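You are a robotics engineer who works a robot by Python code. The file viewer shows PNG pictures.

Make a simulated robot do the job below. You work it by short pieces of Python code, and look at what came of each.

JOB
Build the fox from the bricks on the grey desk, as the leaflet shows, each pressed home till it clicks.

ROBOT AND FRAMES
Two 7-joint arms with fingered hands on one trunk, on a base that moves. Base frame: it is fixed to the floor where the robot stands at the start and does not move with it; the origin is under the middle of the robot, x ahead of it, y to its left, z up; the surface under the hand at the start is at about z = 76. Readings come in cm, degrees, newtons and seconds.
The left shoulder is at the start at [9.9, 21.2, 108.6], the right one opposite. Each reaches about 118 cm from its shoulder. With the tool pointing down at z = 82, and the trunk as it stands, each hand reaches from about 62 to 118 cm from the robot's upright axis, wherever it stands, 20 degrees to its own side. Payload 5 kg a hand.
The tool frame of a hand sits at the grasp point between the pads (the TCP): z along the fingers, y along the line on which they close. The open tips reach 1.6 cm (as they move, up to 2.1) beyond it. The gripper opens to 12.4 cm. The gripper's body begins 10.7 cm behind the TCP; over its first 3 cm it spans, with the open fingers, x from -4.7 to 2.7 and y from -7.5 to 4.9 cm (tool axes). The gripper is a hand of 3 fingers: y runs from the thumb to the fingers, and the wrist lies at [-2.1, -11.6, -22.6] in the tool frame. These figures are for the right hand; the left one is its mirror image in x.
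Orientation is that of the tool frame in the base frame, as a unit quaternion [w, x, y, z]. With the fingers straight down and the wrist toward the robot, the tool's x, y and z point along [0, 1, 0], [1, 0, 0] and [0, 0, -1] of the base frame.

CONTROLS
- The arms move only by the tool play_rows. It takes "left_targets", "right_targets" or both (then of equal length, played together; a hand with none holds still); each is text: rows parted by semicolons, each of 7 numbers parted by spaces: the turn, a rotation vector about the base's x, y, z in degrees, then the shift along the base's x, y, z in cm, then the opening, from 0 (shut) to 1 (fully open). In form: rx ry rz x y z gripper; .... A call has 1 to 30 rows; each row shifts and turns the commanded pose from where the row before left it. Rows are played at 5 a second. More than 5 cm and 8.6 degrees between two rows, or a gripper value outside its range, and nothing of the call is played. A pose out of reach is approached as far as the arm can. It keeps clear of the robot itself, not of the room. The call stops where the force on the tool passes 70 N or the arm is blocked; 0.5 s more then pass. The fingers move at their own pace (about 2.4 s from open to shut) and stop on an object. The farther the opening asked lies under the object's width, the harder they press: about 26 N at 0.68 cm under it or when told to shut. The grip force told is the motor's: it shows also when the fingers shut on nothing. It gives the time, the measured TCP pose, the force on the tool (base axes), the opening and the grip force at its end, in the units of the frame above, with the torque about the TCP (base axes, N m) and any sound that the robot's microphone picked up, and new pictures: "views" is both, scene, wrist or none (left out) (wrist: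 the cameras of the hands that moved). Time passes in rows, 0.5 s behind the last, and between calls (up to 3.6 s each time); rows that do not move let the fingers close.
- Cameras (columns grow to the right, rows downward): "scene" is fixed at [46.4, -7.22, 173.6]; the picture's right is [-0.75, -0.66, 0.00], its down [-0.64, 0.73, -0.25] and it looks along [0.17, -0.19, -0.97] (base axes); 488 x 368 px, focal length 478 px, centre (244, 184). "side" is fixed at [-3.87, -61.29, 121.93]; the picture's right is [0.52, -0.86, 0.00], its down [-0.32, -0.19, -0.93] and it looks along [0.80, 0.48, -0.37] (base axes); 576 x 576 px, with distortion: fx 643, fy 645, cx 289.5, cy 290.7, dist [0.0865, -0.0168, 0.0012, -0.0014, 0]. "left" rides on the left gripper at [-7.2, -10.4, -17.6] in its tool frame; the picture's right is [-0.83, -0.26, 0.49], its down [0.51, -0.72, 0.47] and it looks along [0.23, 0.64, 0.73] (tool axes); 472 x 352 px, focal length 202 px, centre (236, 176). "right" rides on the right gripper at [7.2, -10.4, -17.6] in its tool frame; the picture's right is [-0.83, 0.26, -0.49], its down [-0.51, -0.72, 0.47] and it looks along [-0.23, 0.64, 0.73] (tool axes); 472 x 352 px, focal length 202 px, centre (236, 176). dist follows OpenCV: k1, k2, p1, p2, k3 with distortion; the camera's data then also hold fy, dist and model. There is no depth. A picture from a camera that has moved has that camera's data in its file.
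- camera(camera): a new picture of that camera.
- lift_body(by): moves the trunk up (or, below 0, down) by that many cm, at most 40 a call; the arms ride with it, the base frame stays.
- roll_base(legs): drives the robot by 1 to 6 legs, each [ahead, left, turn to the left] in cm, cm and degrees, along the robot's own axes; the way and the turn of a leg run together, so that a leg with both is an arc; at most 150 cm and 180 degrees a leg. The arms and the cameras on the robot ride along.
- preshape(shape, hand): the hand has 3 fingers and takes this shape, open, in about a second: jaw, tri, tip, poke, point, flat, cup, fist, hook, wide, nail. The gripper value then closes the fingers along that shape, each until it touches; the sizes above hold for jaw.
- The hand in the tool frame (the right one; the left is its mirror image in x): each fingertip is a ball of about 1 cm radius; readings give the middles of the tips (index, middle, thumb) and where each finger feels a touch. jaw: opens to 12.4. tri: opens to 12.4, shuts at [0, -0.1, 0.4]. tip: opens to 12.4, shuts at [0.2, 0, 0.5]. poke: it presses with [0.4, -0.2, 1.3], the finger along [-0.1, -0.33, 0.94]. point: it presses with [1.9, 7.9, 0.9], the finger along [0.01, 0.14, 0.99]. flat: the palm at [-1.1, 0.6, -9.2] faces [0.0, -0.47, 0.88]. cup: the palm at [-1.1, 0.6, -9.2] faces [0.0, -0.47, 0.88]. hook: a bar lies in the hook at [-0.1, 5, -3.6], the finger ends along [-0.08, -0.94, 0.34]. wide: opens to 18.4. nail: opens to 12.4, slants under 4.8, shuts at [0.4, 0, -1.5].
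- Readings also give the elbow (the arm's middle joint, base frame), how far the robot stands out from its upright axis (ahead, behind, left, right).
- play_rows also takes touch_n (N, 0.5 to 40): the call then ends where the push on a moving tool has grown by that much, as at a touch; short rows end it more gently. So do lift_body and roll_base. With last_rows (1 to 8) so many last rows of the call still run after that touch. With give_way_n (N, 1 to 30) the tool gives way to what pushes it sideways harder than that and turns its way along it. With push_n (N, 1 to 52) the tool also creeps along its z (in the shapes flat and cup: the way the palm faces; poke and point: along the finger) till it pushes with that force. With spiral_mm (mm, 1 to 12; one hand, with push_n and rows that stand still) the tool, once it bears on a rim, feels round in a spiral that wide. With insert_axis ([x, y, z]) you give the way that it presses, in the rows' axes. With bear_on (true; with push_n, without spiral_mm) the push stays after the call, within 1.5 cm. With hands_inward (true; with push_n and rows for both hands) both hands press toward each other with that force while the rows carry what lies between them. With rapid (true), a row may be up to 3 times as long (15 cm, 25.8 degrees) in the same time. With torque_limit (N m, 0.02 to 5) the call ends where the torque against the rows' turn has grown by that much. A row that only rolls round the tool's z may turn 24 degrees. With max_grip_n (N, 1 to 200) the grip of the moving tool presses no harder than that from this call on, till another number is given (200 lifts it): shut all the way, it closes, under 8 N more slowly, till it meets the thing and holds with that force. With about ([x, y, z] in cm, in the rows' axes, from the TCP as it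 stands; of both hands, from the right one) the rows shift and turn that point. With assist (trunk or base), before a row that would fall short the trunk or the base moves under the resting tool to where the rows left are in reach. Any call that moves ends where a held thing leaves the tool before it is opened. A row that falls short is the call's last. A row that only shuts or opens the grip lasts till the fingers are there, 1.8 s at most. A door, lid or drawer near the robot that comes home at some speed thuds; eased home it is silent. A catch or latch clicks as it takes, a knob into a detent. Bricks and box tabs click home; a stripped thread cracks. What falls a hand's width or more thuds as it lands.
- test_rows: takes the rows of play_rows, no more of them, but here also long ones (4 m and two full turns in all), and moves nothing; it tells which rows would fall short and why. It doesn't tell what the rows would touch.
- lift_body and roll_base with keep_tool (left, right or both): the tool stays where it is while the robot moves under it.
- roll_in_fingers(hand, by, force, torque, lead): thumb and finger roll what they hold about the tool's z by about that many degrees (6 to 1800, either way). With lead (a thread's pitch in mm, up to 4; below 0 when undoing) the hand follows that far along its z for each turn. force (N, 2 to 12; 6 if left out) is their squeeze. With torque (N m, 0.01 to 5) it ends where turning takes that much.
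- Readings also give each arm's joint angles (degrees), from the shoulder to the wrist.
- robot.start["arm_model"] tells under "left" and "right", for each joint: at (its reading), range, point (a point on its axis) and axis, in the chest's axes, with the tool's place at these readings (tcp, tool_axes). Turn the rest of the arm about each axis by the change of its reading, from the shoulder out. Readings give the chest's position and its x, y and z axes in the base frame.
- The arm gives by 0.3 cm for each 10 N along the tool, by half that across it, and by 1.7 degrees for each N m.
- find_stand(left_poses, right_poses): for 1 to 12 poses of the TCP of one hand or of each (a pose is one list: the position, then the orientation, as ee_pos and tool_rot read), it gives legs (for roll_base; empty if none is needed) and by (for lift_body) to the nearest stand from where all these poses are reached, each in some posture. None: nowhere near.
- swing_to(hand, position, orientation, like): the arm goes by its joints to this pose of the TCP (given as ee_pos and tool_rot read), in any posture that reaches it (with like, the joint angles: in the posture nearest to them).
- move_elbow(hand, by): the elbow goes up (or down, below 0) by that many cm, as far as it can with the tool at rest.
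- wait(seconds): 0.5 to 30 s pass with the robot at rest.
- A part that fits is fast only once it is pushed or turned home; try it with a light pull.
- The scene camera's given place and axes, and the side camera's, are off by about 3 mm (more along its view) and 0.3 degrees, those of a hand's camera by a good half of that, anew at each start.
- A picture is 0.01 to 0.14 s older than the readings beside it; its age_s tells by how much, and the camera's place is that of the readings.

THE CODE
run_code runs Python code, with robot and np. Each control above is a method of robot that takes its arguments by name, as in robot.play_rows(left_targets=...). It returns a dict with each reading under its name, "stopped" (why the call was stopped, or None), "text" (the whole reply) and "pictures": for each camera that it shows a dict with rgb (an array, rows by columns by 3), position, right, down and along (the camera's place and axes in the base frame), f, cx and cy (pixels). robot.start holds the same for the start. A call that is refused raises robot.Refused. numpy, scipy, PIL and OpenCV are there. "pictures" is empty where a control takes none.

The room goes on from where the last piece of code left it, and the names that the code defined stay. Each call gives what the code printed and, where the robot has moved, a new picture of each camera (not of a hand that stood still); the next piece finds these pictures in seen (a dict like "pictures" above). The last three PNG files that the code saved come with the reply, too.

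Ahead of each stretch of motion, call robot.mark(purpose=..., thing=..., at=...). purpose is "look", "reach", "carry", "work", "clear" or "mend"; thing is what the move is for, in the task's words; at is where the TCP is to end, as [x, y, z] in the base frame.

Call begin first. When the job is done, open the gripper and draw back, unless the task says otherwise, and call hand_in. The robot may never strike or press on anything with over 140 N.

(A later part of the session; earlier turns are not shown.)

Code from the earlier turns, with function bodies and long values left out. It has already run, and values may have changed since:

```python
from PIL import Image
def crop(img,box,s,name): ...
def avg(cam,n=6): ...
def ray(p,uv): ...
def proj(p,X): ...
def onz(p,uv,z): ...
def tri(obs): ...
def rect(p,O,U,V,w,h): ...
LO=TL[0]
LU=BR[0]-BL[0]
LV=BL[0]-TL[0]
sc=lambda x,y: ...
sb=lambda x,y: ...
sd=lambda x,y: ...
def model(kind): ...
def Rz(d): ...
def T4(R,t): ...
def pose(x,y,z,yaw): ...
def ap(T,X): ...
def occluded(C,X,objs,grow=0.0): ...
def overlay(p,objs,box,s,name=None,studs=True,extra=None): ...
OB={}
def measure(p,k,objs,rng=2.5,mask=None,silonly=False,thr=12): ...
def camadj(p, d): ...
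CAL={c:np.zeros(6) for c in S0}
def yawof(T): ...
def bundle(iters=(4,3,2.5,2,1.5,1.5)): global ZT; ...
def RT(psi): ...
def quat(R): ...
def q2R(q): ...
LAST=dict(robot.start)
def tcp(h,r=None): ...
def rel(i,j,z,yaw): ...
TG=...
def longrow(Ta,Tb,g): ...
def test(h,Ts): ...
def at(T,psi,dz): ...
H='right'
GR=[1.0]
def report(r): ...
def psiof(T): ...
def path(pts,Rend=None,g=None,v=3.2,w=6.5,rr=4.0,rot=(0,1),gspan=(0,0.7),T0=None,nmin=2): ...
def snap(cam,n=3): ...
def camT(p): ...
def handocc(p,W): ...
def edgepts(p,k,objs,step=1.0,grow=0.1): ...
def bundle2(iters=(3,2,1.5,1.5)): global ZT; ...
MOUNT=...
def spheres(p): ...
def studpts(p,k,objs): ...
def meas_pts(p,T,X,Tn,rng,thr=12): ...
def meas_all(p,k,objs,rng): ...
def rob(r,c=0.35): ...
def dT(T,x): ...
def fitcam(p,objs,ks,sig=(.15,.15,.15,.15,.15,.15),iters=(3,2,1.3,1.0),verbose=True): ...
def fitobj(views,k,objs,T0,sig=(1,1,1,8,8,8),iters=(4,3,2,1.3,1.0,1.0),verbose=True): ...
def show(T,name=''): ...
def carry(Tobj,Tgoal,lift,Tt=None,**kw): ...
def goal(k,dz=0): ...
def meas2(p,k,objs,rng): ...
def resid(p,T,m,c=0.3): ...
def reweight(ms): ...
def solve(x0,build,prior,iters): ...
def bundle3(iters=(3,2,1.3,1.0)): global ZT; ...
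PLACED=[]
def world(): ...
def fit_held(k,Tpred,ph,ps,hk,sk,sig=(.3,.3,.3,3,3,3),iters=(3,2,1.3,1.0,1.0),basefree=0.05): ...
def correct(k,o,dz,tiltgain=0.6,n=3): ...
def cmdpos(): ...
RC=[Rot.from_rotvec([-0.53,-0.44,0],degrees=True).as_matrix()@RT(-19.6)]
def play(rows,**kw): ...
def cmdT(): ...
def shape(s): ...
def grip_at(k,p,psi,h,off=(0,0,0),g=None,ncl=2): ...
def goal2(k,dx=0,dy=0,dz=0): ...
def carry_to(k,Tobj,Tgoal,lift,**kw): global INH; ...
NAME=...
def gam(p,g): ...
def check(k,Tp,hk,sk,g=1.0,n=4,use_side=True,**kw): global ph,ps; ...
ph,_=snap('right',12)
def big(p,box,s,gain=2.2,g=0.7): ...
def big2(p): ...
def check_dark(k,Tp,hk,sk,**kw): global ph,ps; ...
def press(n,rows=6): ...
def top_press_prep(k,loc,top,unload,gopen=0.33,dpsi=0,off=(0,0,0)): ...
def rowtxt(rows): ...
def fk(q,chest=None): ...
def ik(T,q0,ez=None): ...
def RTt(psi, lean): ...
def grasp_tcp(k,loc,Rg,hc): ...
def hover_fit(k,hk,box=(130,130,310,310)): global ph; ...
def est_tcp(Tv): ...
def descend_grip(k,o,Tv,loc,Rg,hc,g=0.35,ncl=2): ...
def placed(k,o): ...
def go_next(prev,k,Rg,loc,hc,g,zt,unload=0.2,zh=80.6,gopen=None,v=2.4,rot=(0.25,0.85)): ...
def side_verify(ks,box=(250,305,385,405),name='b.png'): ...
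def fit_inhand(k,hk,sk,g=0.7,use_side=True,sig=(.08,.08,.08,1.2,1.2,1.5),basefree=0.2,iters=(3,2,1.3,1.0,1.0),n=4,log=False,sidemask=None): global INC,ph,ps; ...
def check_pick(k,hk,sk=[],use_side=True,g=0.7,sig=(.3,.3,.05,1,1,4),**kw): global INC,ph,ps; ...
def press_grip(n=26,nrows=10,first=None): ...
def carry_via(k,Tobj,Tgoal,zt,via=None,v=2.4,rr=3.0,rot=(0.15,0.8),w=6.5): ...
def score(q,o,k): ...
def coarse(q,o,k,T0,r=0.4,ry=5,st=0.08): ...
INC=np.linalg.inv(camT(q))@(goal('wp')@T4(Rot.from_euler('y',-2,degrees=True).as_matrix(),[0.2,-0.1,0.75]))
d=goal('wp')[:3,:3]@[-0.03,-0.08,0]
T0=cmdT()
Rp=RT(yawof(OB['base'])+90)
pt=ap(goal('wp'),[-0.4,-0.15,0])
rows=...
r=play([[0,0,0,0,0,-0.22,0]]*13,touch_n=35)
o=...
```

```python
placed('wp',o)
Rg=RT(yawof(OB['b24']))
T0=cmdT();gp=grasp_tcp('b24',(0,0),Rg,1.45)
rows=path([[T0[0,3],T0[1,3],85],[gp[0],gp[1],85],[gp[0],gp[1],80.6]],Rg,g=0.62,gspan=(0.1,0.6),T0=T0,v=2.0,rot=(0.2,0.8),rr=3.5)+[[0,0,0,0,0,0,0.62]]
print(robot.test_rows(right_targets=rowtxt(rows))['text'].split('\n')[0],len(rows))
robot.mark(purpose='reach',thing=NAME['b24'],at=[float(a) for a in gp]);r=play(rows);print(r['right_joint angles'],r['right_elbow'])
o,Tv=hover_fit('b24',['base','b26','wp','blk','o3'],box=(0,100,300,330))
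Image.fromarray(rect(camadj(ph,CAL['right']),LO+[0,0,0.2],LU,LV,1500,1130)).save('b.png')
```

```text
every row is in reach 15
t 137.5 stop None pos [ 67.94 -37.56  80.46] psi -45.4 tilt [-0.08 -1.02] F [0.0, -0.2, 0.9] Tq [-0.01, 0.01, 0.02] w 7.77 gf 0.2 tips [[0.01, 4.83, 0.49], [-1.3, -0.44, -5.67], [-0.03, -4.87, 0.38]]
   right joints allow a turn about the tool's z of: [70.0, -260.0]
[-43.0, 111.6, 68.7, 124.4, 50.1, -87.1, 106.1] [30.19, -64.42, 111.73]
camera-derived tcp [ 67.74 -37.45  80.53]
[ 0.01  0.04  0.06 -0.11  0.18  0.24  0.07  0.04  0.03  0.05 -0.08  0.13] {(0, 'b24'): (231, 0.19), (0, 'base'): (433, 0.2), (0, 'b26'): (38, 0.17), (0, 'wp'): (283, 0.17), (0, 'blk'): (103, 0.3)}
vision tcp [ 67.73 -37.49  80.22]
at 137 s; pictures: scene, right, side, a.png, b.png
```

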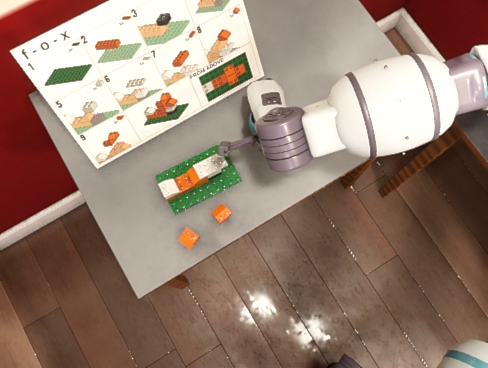

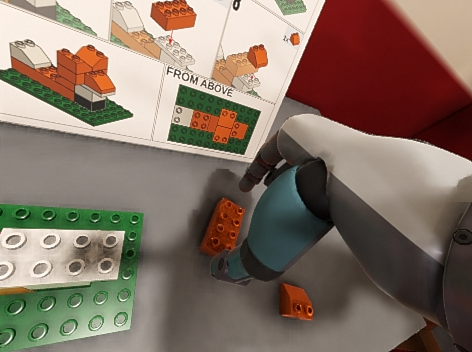

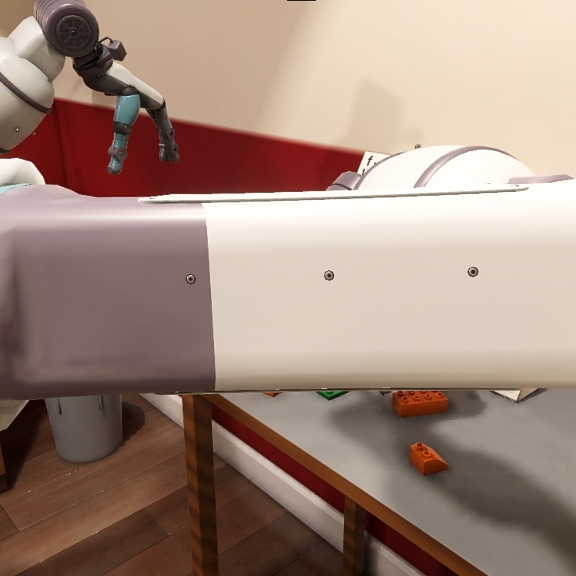

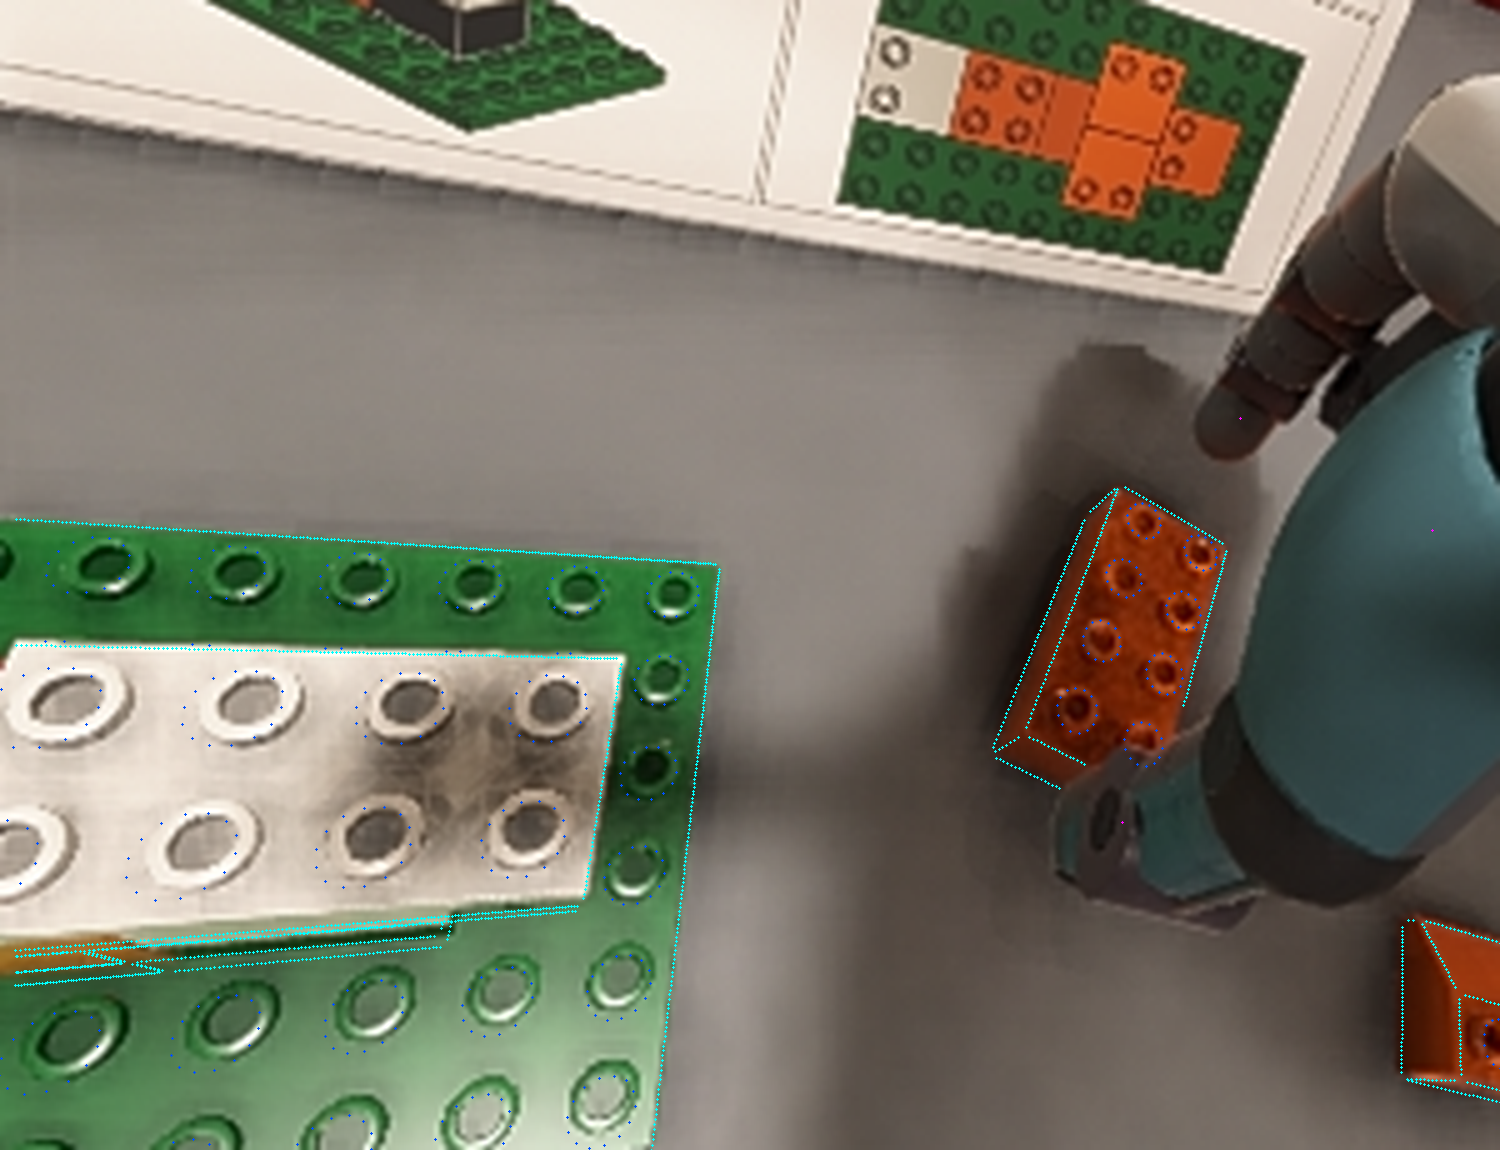

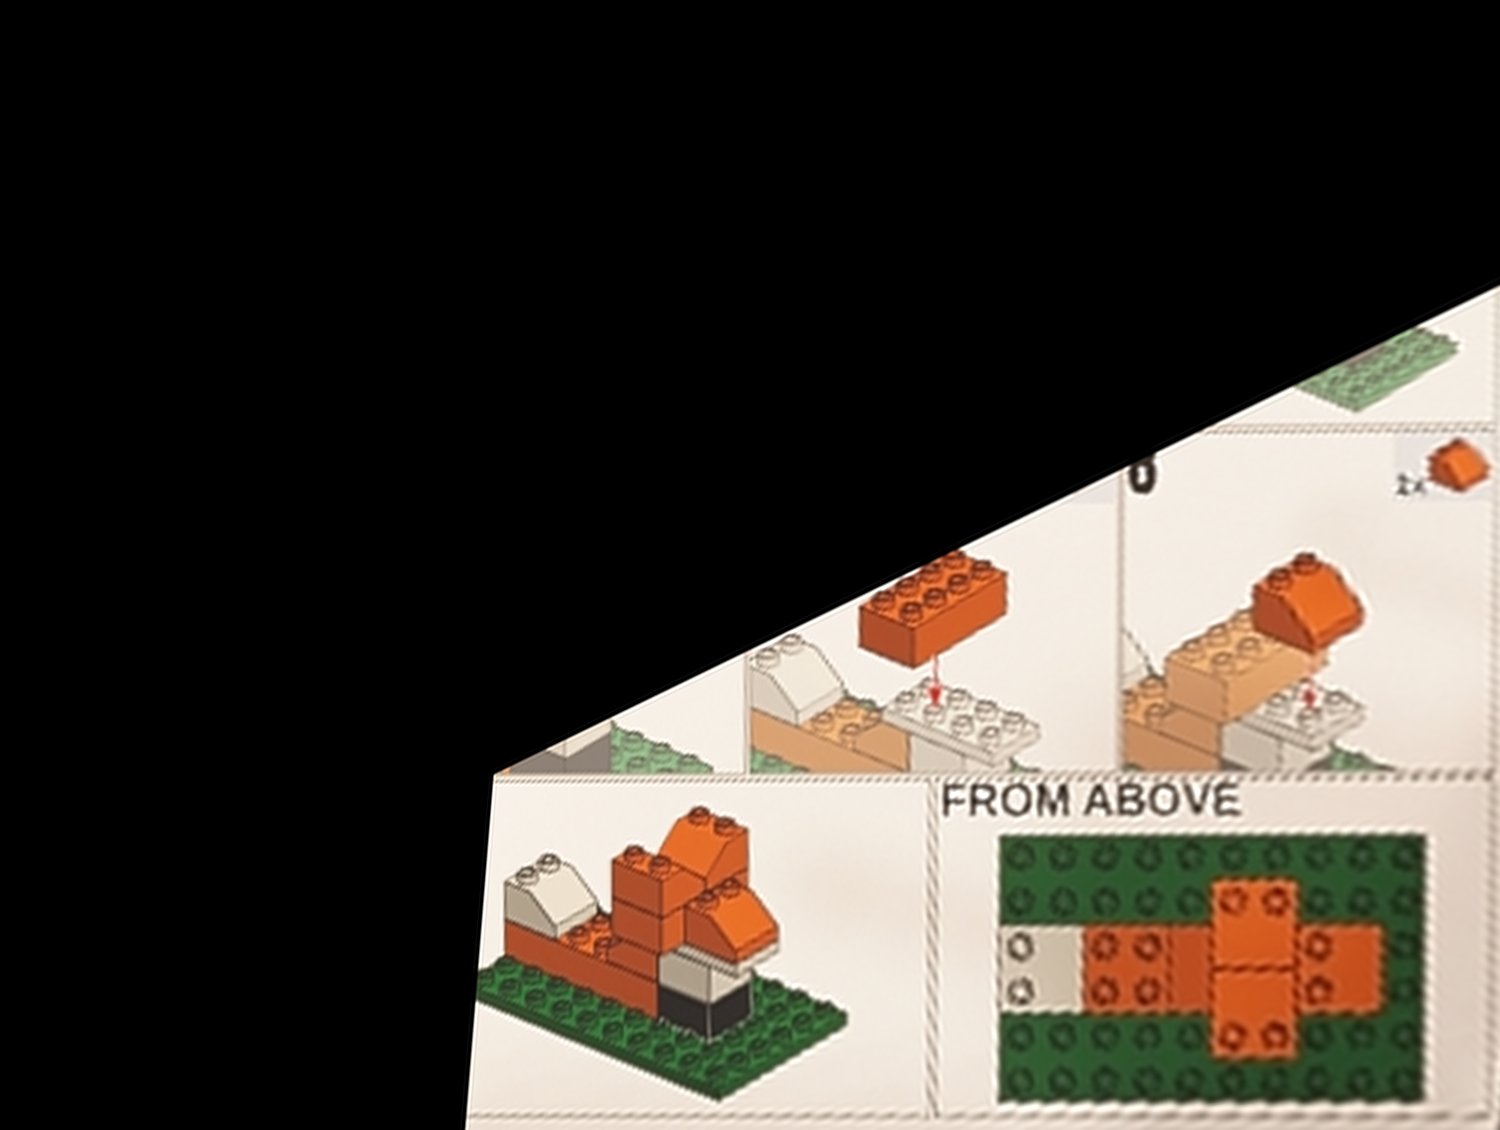

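```python
RC[0]=tcp(H)[:3,:3].copy()
def hover_fit(k,hk,box=(130,130,310,310),iters=(6,4,3,2,1.3,1.0),x0=None):
    global ph
    ph,_=snap('right');Tc=camT(ph)@np.linalg.inv(MOUNT);print('camera-derived tcp',Tc[:3,3].round(2))
    def build(x):
        o=world();o[k]=dT(OB[k],np.array([x[0],x[1],0,0,0,x[2]]));o['base']=dT(OB['base'],np.array([x[9],x[10],0,0,0,x[11]]))
        for a in PLACED:o[a]=o['base']@TG[a]
        return [(camadj(ph,CAL['right']+x[3:9]),o,[k]+hk)]
    x,sd,stat=solve(np.zeros(12) if x0 is None else x0,build,lambda x:x/np.array([.1,.1,1,.12,.12,.12,.12,.12,.12,.2,.2,1.5]),iters)
    q,o,_=build(x)[0];print(x.round(2),stat)
    Tv=camT(camadj(ph,x[3:9]))@np.linalg.inv(MOUNT);print('vision tcp',Tv[:3,3].round(2))
    overlay(q,o,box,1300/(box[2]-box[0]),'a.png',extra=ap(ph['tcp'],ph['tips']))
    return o,Tv
o,Tv=hover_fit('b24',['base','wp','o4'],box=(0,150,330,352),iters=(3,2,1.3,1.3,1.0),x0=np.array([0,0,0,0.05,0.05,-0.05,0,0,0,0,0,0.]))
```

```text
camera-derived tcp [ 67.74 -37.45  80.53]
[ 0.04 -0.    0.02 -0.02  0.03 -0.15  0.01 -0.06  0.08  0.17 -0.01  0.08] {(0, 'b24'): (229, 0.13), (0, 'base'): (587, 0.17), (0, 'wp'): (371, 0.19), (0, 'o4'): (188, 0.17)}
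vision tcp [ 67.7  -37.31  80.59]
at 137 s; pictures: a.png
```

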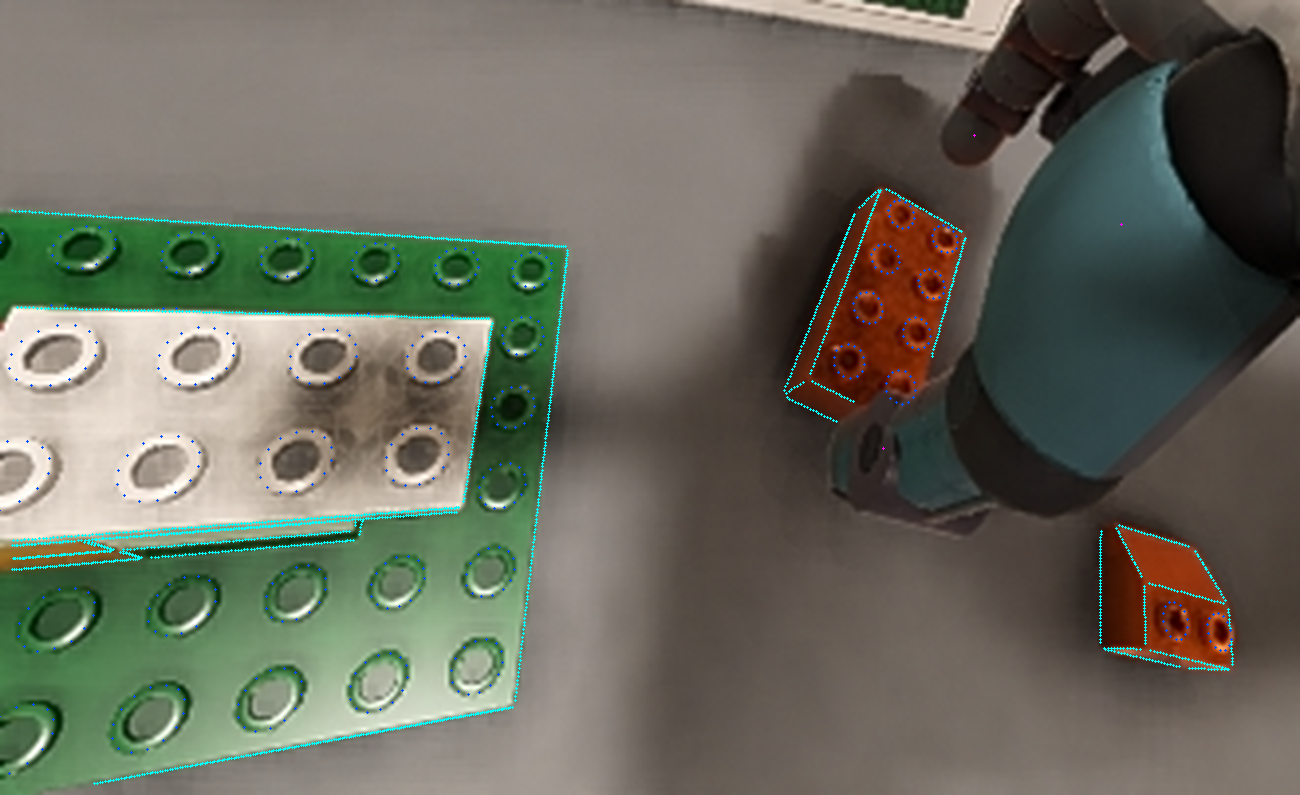

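```python
OB['base']=o['base']
for a in PLACED:OB[a]=goal(a)
r=descend_grip('b24',o,Tv,(0,0),Rg,1.45,g=0.6)
o=check_pick('b24',['base','wp','o4'],[],use_side=False,basefree=0.1,iters=(2.5,2,1.3,1.0,1.0))
```

```text
down by [-0.05 -0.03 -2.71]
every row is in reach
t 140.2 stop None pos [ 67.84 -37.56  77.77] psi -46.0 tilt [-0.15  0.06] F [-0.5, 0.4, -0.2] Tq [0.04, -0.02, 0.02] w 5.47 gf 25.5 tips [[-0.01, 3.79, 0.51], [-1.23, -0.48, -6.71], [0.0, -3.96, 0.37]]
   right joints allow a turn about the tool's z of: [70.0, -260.0]
[[0.07, 3.22, 0.46], None, [0.06, -3.22, 0.38]]
held d [ 0.09 -0.11  0.01  0.4  -0.08 -0.05] sd [0.03 0.05 0.05 0.54 0.62 0.33] cam [ 0.01 -0.01 -0.11  0.15 -0.05  0.14] base [-0.02  0.    0.07]
{(0, 'b24'): (203, 0.12), (0, 'base'): (527, 0.19), (0, 'wp'): (376, 0.17), (0, 'o4'): (201, 0.22)}
held in its seat frame: [  3.48 -15.13  -5.08] yaw -25.1 tilt(own x,y) [0.3 0.2]
world [ 67.93 -37.44  76.03] yaw -45.8 tilt(own x,y) [0.3 0.2]
moved by [ 0.14 -0.01  0.04] yaw -0.1 tilt(own x,y) [0.3 0.2]
at 140 s; pictures: scene, right, side, a.png
```

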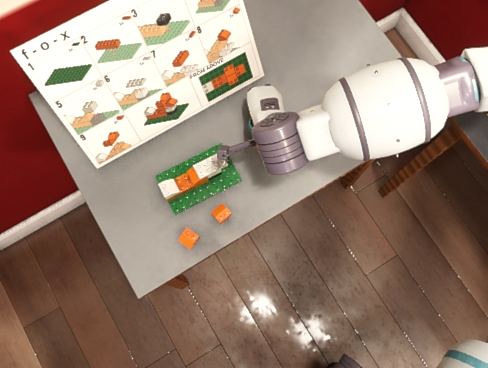

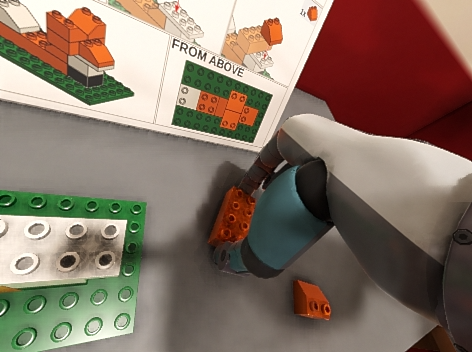

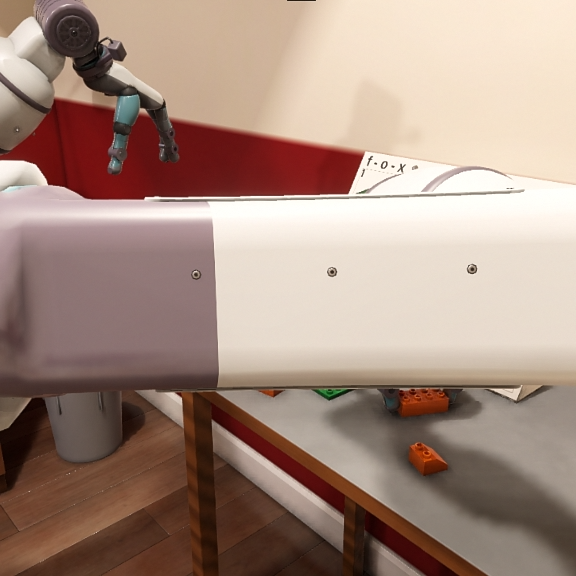

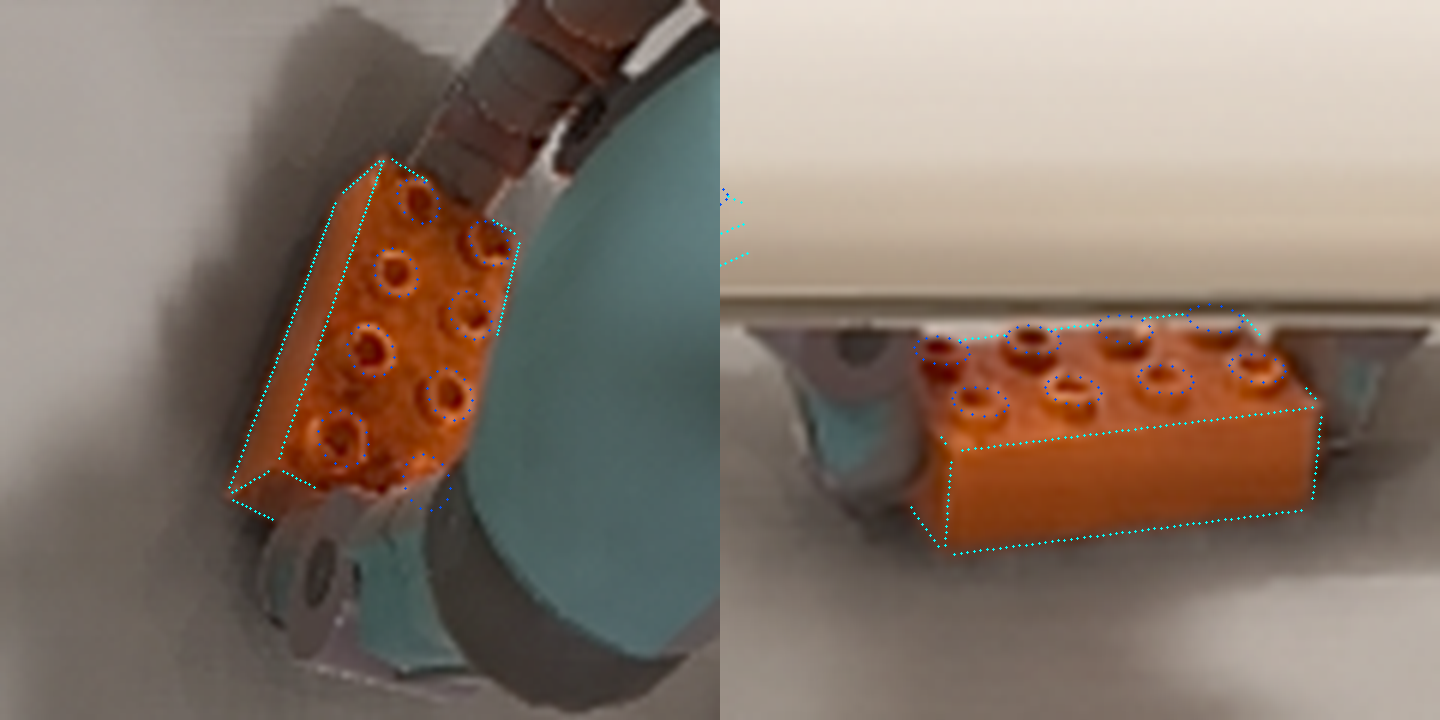

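```python
r=carry_via('b24',o['b24'],goal('b24',0.8),85.0,v=2.2)
o=fit_inhand('b24',['base','b26','ws','o1','o2','o3'],[],use_side=False)
```

```text
every row is in reach 16
t 143.7 stop None pos [ 69.87 -22.27  83.61] psi -20.7 tilt [-0.28 -0.2 ] F [-0.7, 0.3, 0.4] Tq [0.01, 0.01, 0.01] w 5.44 gf 25.4 tips [[-0.01, 3.79, 0.51], [-1.31, -0.42, -7.04], [0.0, -3.96, 0.37]]
   right joints allow a turn about the tool's z of: [90.0, -250.0]
[-41.2, 123.8, 71.2, 125.7, 53.3, -81.0, 95.5] [38.98, -59.07, 114.26]
in hand d [-0.01  0.04 -0.02  0.72  0.17 -0.01] sd [0.03 0.04 0.06 0.4  0.58 0.22] cam [ 0.06  0.07  0.03  0.15  0.08 -0.07] base [-0.06 -0.07 -0.03]
{(0, 'b24'): (207, 0.13), (0, 'base'): (552, 0.18), (0, 'b26'): (211, 0.12), (0, 'ws'): (161, 0.07), (0, 'o1'): (90, 0.13), (0, 'o2'): (269, 0.27), (0, 'o3'): (203, 0.15)}
held in its seat frame: [-0.01 -0.07  0.64] yaw 0.2 tilt(own x,y) [0.7 0.5]
at 144 s; pictures: scene, right, side, a.png
```

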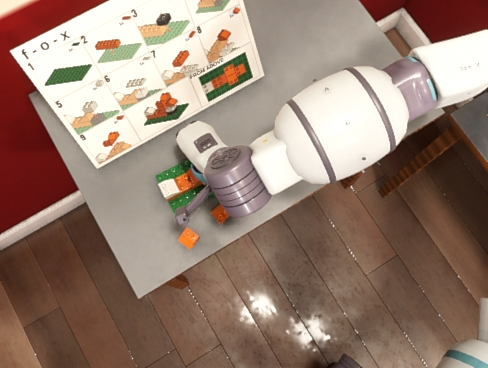

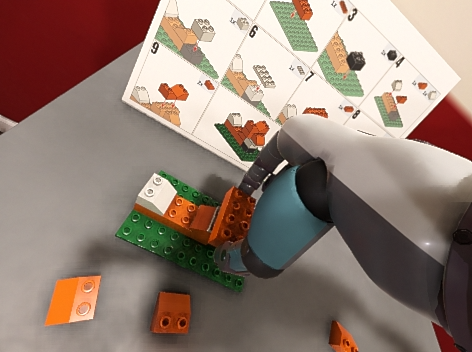

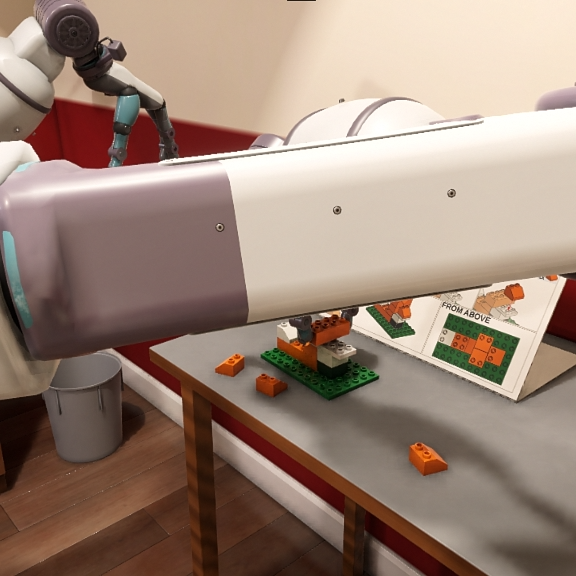

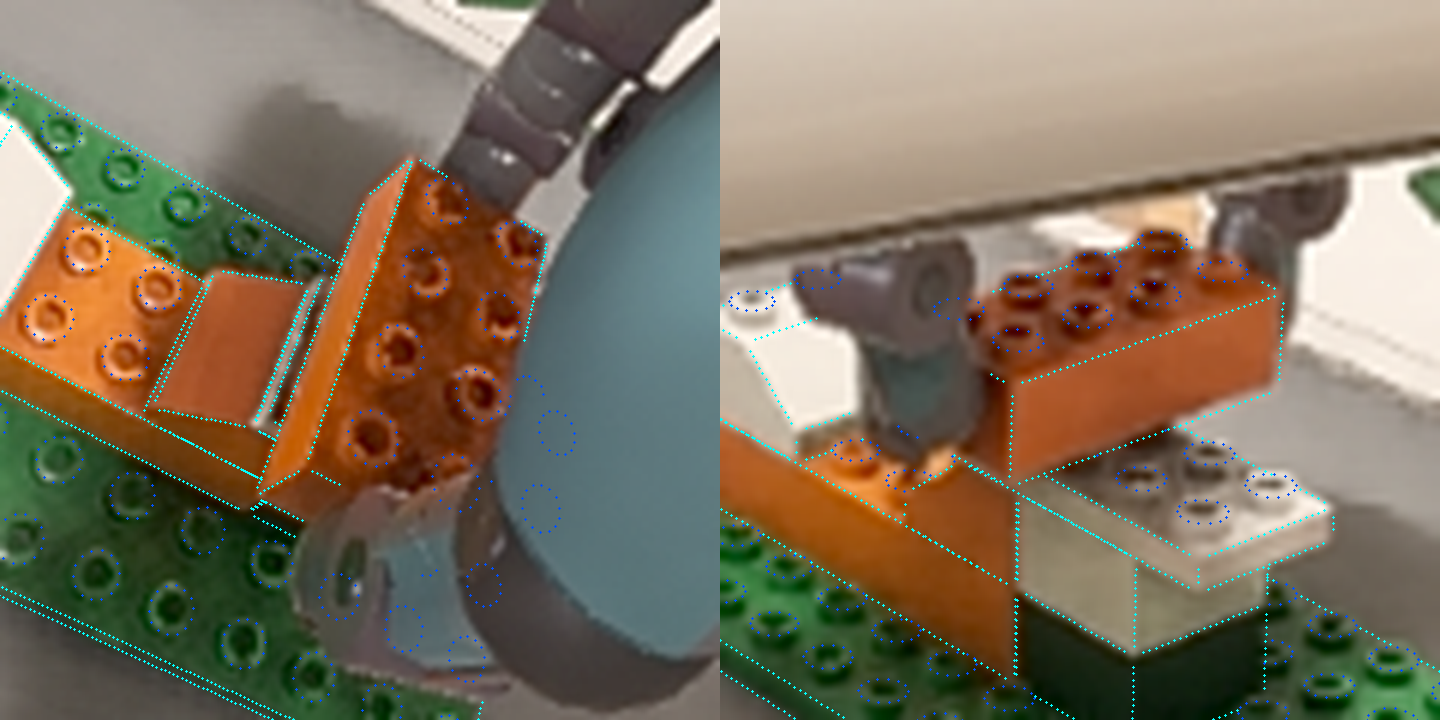

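```python
o=fit_inhand('b24',['base','b26','ws','o1','o2','o3'],['base','blk','wb','wp','b26'],use_side=True,iters=(2,1.3,1.0))
E=np.linalg.inv(goal('b24'))@o['b24'];d=goal('b24')[:3,:3]@[-E[0,3]*0.8,-E[1,3]*0.8,0]
assert np.linalg.norm(d)<0.12
robot.mark(purpose='work',thing=NAME['b24'],at=[float(v) for v in goal('b24')[:3,3]+[0,0,1.75]])
r=press_grip(first=[0,0,-yawof(E),d[0],d[1],-0.12,0],nrows=11)
o=fit_inhand('b24',['base','b26','ws','o1','o2','o3'],['base','blk','wb','wp','b26'],use_side=True,sig=(.15,.15,.2,2,2,2))
```

```text
in hand d [-0.03  0.04  0.09 -0.16  0.06  0.04] sd [0.02 0.02 0.02 0.36 0.33 0.17] cam [ 0.04  0.05  0.03  0.14  0.08 -0.15] base [0.   0.02 0.03]
{(0, 'b24'): (210, 0.13), (0, 'base'): (554, 0.18), (0, 'b26'): (211, 0.13), (0, 'ws'): (160, 0.08), (0, 'o1'): (89, 0.13), (0, 'o2'): (264, 0.3), (0, 'o3'): (203, 0.15), (1, 'b24'): (155, 0.25), (1, 'base'): (558, 0.19), (1, 'blk'): (60, 0.14), (1, 'wb'): (59, 0.08), (1, 'wp'): (128, 0.2), (1, 'b26'): (88, 0.23)}
held in its seat frame: [-0.04 -0.04  0.72] yaw 0.2 tilt(own x,y) [0.5 0.6]
t 146.5 stop stopped in row 12 (right hand): the force on the tool changed by as much as was asked; the commanded pose now lies on the row's line, as far along as the tool got pos [ 70.09 -22.02  83.11] psi -21.2 tilt [-0.12 -0.64] F [1.5, -0.6, 4.6] Tq [-0.01, 0.05, -0.02] w 5.44 gf 26.0 tips [[-0.01, 3.79, 0.51], [-1.31, -0.42, -7.04], [-0.15, -3.86, 0.28]]
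   right joints allow a turn about the tool's z of: [80.0, -250.0]
   stopped in row 12 (right hand): the force on the tool changed by as much as was asked; the commanded pose now lies on the row's line, as far along as the tool got
[[0.03, 3.17, 0.56], None, [-0.07, -3.18, 0.29]] cmd [ 70.05 -22.11  82.92]
in hand d [ 0.01 -0.04  0.04 -0.09  0.27  0.41] sd [0.02 0.02 0.02 0.4  0.37 0.18] cam [ 0.11  0.05  0.03 -0.    0.02 -0.01] base [0.01 0.01 0.  ]
{(0, 'b24'): (209, 0.21), (0, 'base'): (538, 0.19), (0, 'b26'): (211, 0.14), (0, 'ws'): (160, 0.11), (0, 'o1'): (86, 0.24), (0, 'o2'): (236, 0.25), (0, 'o3'): (204, 0.15), (1, 'b24'): (156, 0.19), (1, 'base'): (551, 0.18), (1, 'blk'): (61, 0.22), (1, 'wb'): (58, 0.14), (1, 'wp'): (119, 0.2), (1, 'b26'): (68, 0.25)}
held in its seat frame: [0.16 0.25 0.39] yaw 0.3 tilt(own x,y) [0.7 0.5]
at 146 s; pictures: scene, right, side, a.png
```

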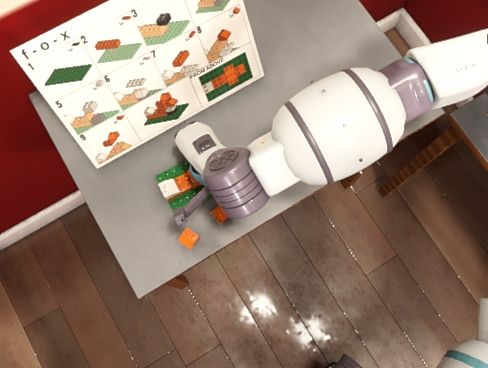

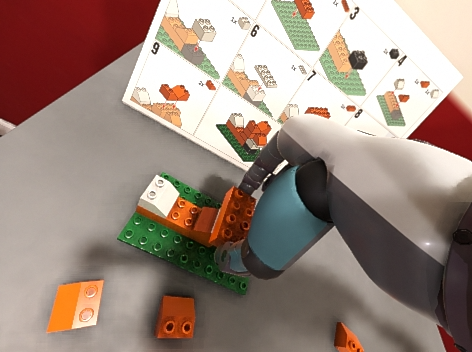

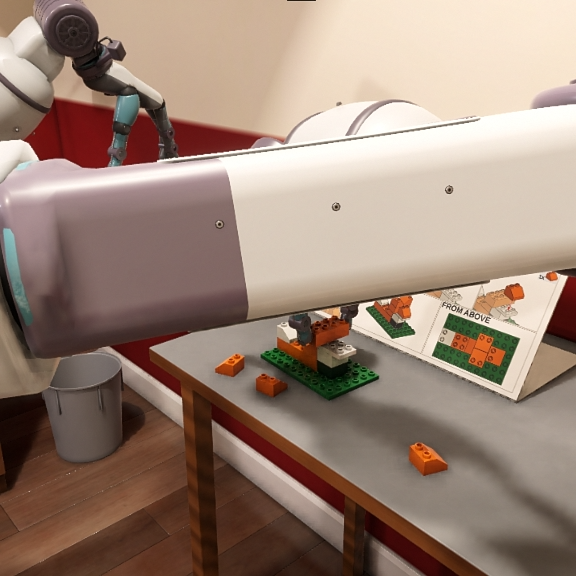

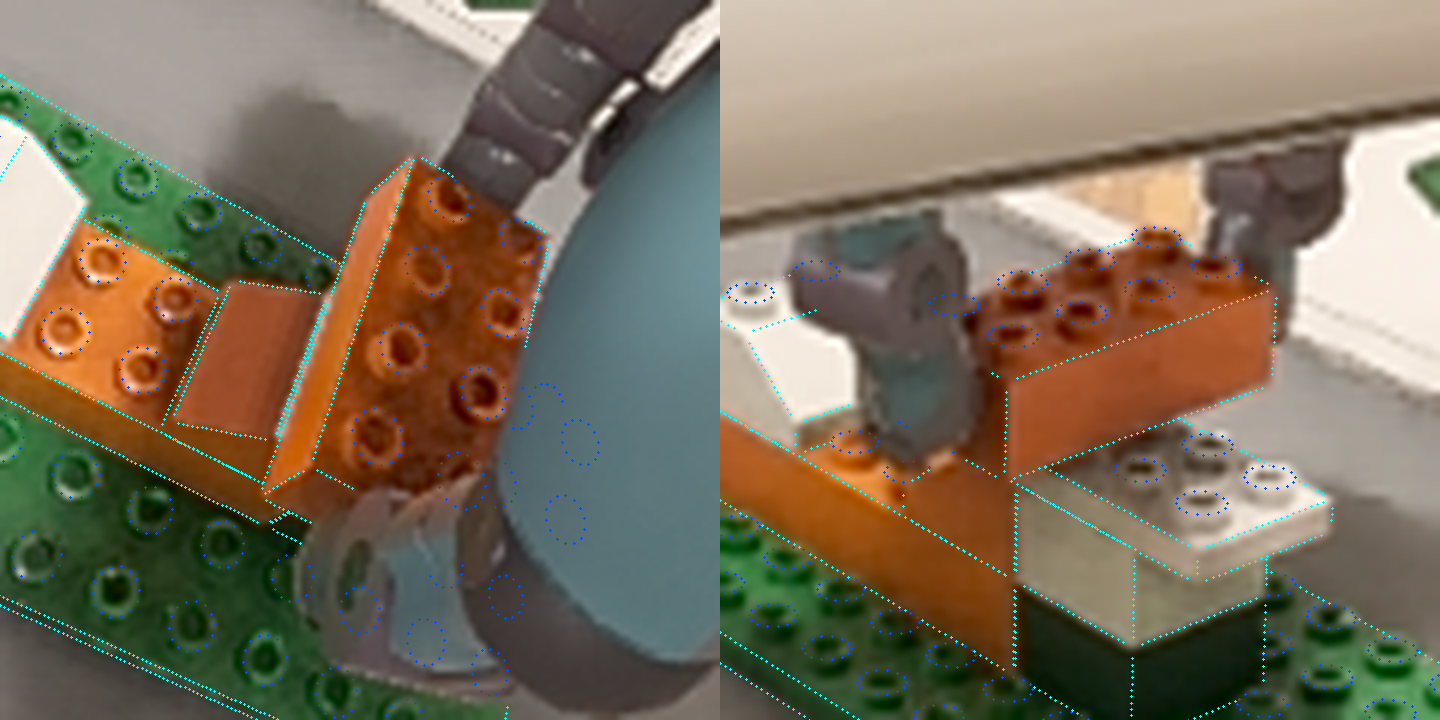

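```python
robot.mark(purpose='mend',thing=NAME['b24'],at=[float(v) for v in goal('b24')[:3,3]+[0,0,2.2]])
d=goal('b24')[:3,:3]@[-0.15,-0.22,0]
r=play([[0,0,0,0,0,0.3,0],[0,0,-0.3,d[0]*.6,d[1]*.6,0.04,0],[0,0,0,d[0]*.4,d[1]*.4,0,0]]);print(r['right_elbow'])
o=fit_inhand('b24',['base','b26','ws','o1','o2','o3'],['base','blk','wb','wp','b26'],use_side=True,iters=(2,1.3,1.0))
```

```text
t 147.3 stop None pos [ 69.94 -22.26  83.1 ] psi -21.1 tilt [-0.44 -0.16] F [-0.1, -0.4, -0.1] Tq [-0.04, 0.0, 0.01] w 5.44 gf 25.5 tips [[-0.01, 3.79, 0.51], [-1.31, -0.42, -7.04], [-0.08, -3.99, 0.26]]
   right joints allow a turn about the tool's z of: [80.0, -250.0]
[38.81, -58.97, 114.35]
in hand d [-0.02  0.01 -0.01 -0.18 -0.15 -0.19] sd [0.02 0.02 0.02 0.39 0.34 0.18] cam [-0.02 -0.01  0.03  0.08  0.02 -0.09] base [-0.13 -0.13 -0.14]
{(0, 'b24'): (199, 0.21), (0, 'base'): (512, 0.17), (0, 'b26'): (211, 0.23), (0, 'ws'): (159, 0.1), (0, 'o1'): (86, 0.15), (0, 'o2'): (275, 0.27), (0, 'o3'): (209, 0.15), (1, 'b24'): (162, 0.18), (1, 'base'): (555, 0.14), (1, 'blk'): (63, 0.13), (1, 'wb'): (59, 0.12), (1, 'wp'): (111, 0.16), (1, 'b26'): (76, 0.24)}
held in its seat frame: [0.02 0.04 0.36] yaw 0.2 tilt(own x,y) [0.2 0.6]
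at 147 s; pictures: scene, right, side, a.png
```

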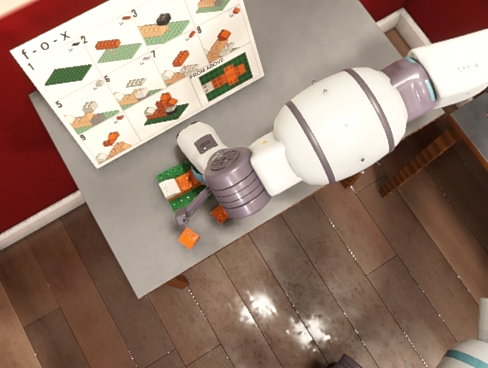

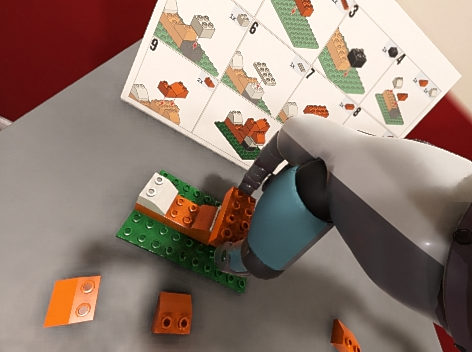

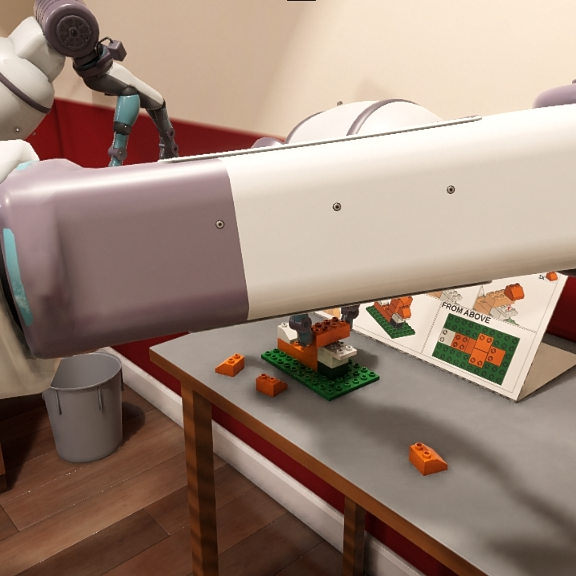

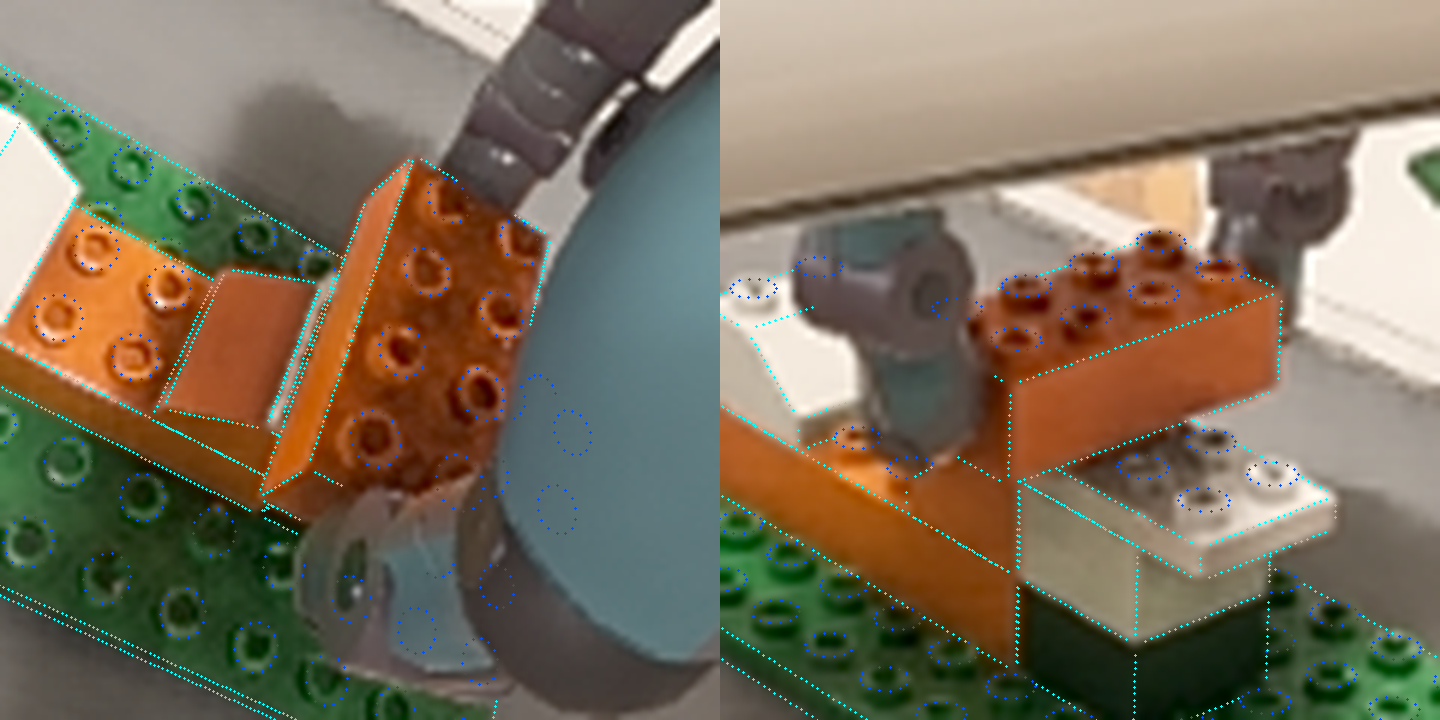

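```python
robot.mark(purpose='work',thing=NAME['b24'],at=[float(v) for v in goal('b24')[:3,3]+[0,0,1.7]])
d=goal('b24')[:3,:3]@[-0.04,-0.07,0]
r=press_grip(first=[0,0,0,d[0],d[1],-0.1,0],nrows=9)
o=fit_inhand('b24',['base','b26','ws','o1','o2','o3'],['base','blk','wb','wp','b26'],use_side=True,sig=(.15,.15,.2,2,2,2))
```

```text
t 150.1 stop stopped in row 10 (right hand): the force on the tool changed by as much as was asked; the commanded pose now lies on the row's line, as far along as the tool got pos [ 69.79 -22.31  82.84] psi -21.3 tilt [-0.31 -0.35] F [0.2, -0.9, 3.9] Tq [-0.01, 0.06, -0.01] w 5.5 gf 25.7 tips [[-0.01, 3.79, 0.51], [-1.39, -0.37, -7.1], [-0.08, -3.99, 0.26]]
   right joints allow a turn about the tool's z of: [80.0, -250.0]
   heard: click
   stopped in row 10 (right hand): the force on the tool changed by as much as was asked; the commanded pose now lies on the row's line, as far along as the tool got
[[0.04, 3.13, 0.55], None, [-0.08, -3.22, 0.33]] cmd [ 69.8  -22.32  82.49]
in hand d [-0.02 -0.02  0.04  0.57 -0.14  0.86] sd [0.02 0.02 0.02 0.38 0.36 0.18] cam [ 0.03  0.13 -0.06  0.02 -0.02 -0.05] base [-0.04  0.06  0.3 ]
{(0, 'b24'): (205, 0.14), (0, 'base'): (539, 0.18), (0, 'b26'): (219, 0.21), (0, 'ws'): (163, 0.07), (0, 'o1'): (95, 0.21), (0, 'o2'): (283, 0.26), (0, 'o3'): (209, 0.18), (1, 'b24'): (132, 0.2), (1, 'base'): (554, 0.16), (1, 'blk'): (60, 0.13), (1, 'wb'): (58, 0.19), (1, 'wp'): (111, 0.23), (1, 'b26'): (76, 0.24)}
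held in its seat frame: [ 0.02  0.06 -0.01] yaw 0.5 tilt(own x,y) [0.9 0.5]
at 150 s; pictures: scene, right, side, a.png
```

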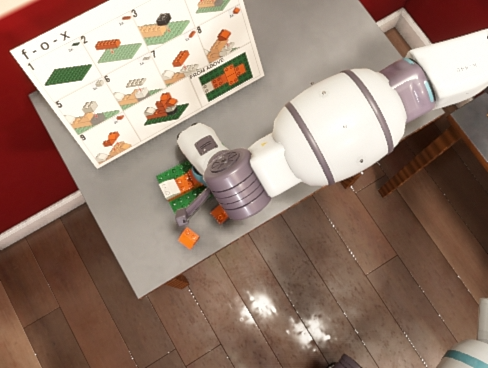

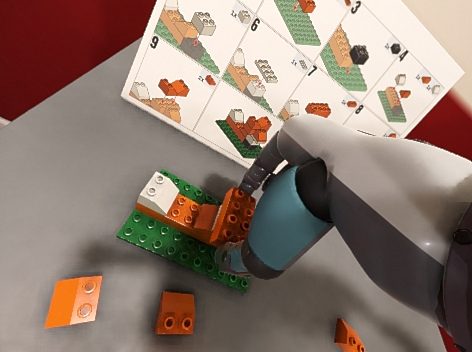

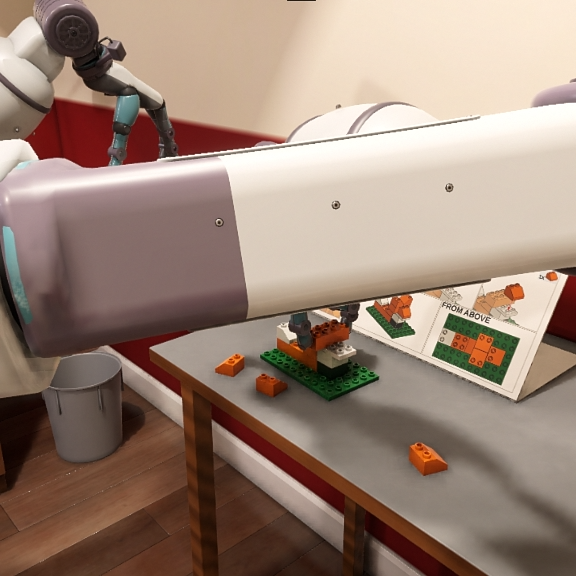

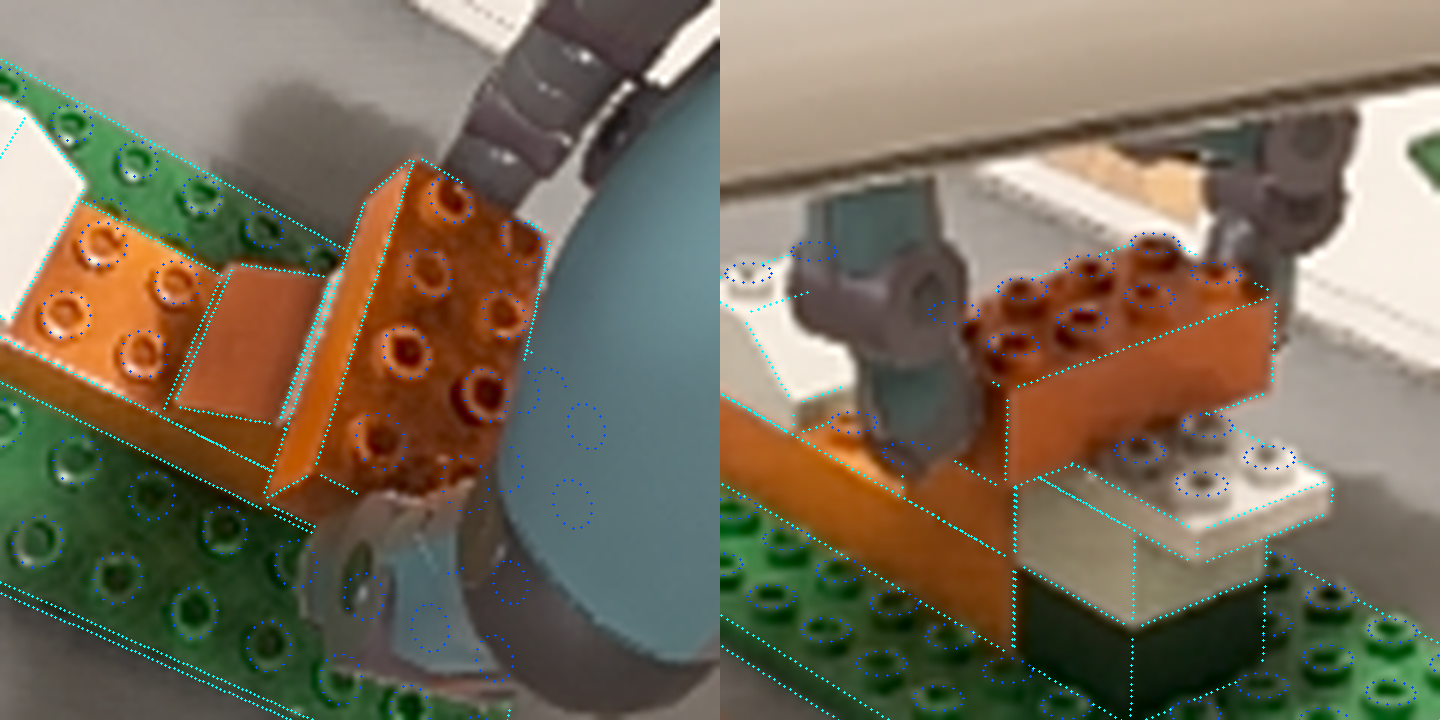

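```python
placed('b24',o)
q=np.array(LAST['right_joint angles'])
for lean in (0,6,12):
    qq=q.copy()
    for f in np.linspace(0,1,6):
        p=tcp(H)[:3,3]*(1-f)+f*(OB['o4'][:3,3]+[0,0,6]);qq,e,el=ik(T4(RTt(-21+73.4*f,lean*f),p),qq,114);print(lean,round(f,1),qq.round(0),round(e,2))
```

```text
0 0.0 [-41. 124.  70. 126.  53. -80.  96.] 0.0
0 0.2 [-36. 114.  65. 129.  53. -68.  79.] 0.0
0 0.4 [-26. 105.  54. 130.  58. -54.  58.] 0.0
0 0.6 [ -5.  99.  32. 128.  72. -44.  29.] 0.0
0 0.8 [ 29.  97.  -3. 124.  93. -41.  -5.] 0.0
0 1.0 [ 54.  98. -29. 119. 113. -46. -37.] 0.0
6 0.0 [-41. 124.  70. 126.  53. -80.  96.] 0.0
6 0.2 [-36. 113.  64. 129.  53. -66.  79.] 0.0
6 0.4 [-25. 105.  52. 129.  60. -52.  57.] 0.0
6 0.6 [ -3.  99.  29. 126.  78. -42.  26.] 0.0
6 0.8 [ 26.  97.   0. 122. 102. -41. -10.] 0.0
6 1.0 [ 42.  97. -16. 116. 120. -49. -40.] 0.0
12 0.0 [-41. 124.  70. 126.  53. -80.  96.] 0.0
12 0.2 [-35. 113.  64. 129.  53. -65.  79.] 0.0
12 0.4 [-23. 104.  50. 128.  62. -50.  56.] 0.0
12 0.6 [ -1.  99.  27. 125.  84. -40.  22.] 0.0
12 0.8 [ 21.  98.   4. 119. 110. -42. -14.] 0.0
12 1.0 [ 28.  97.  -3. 112. 127. -52. -42.] 0.0
at 150 s; pictures: none, as the robot has not moved
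```

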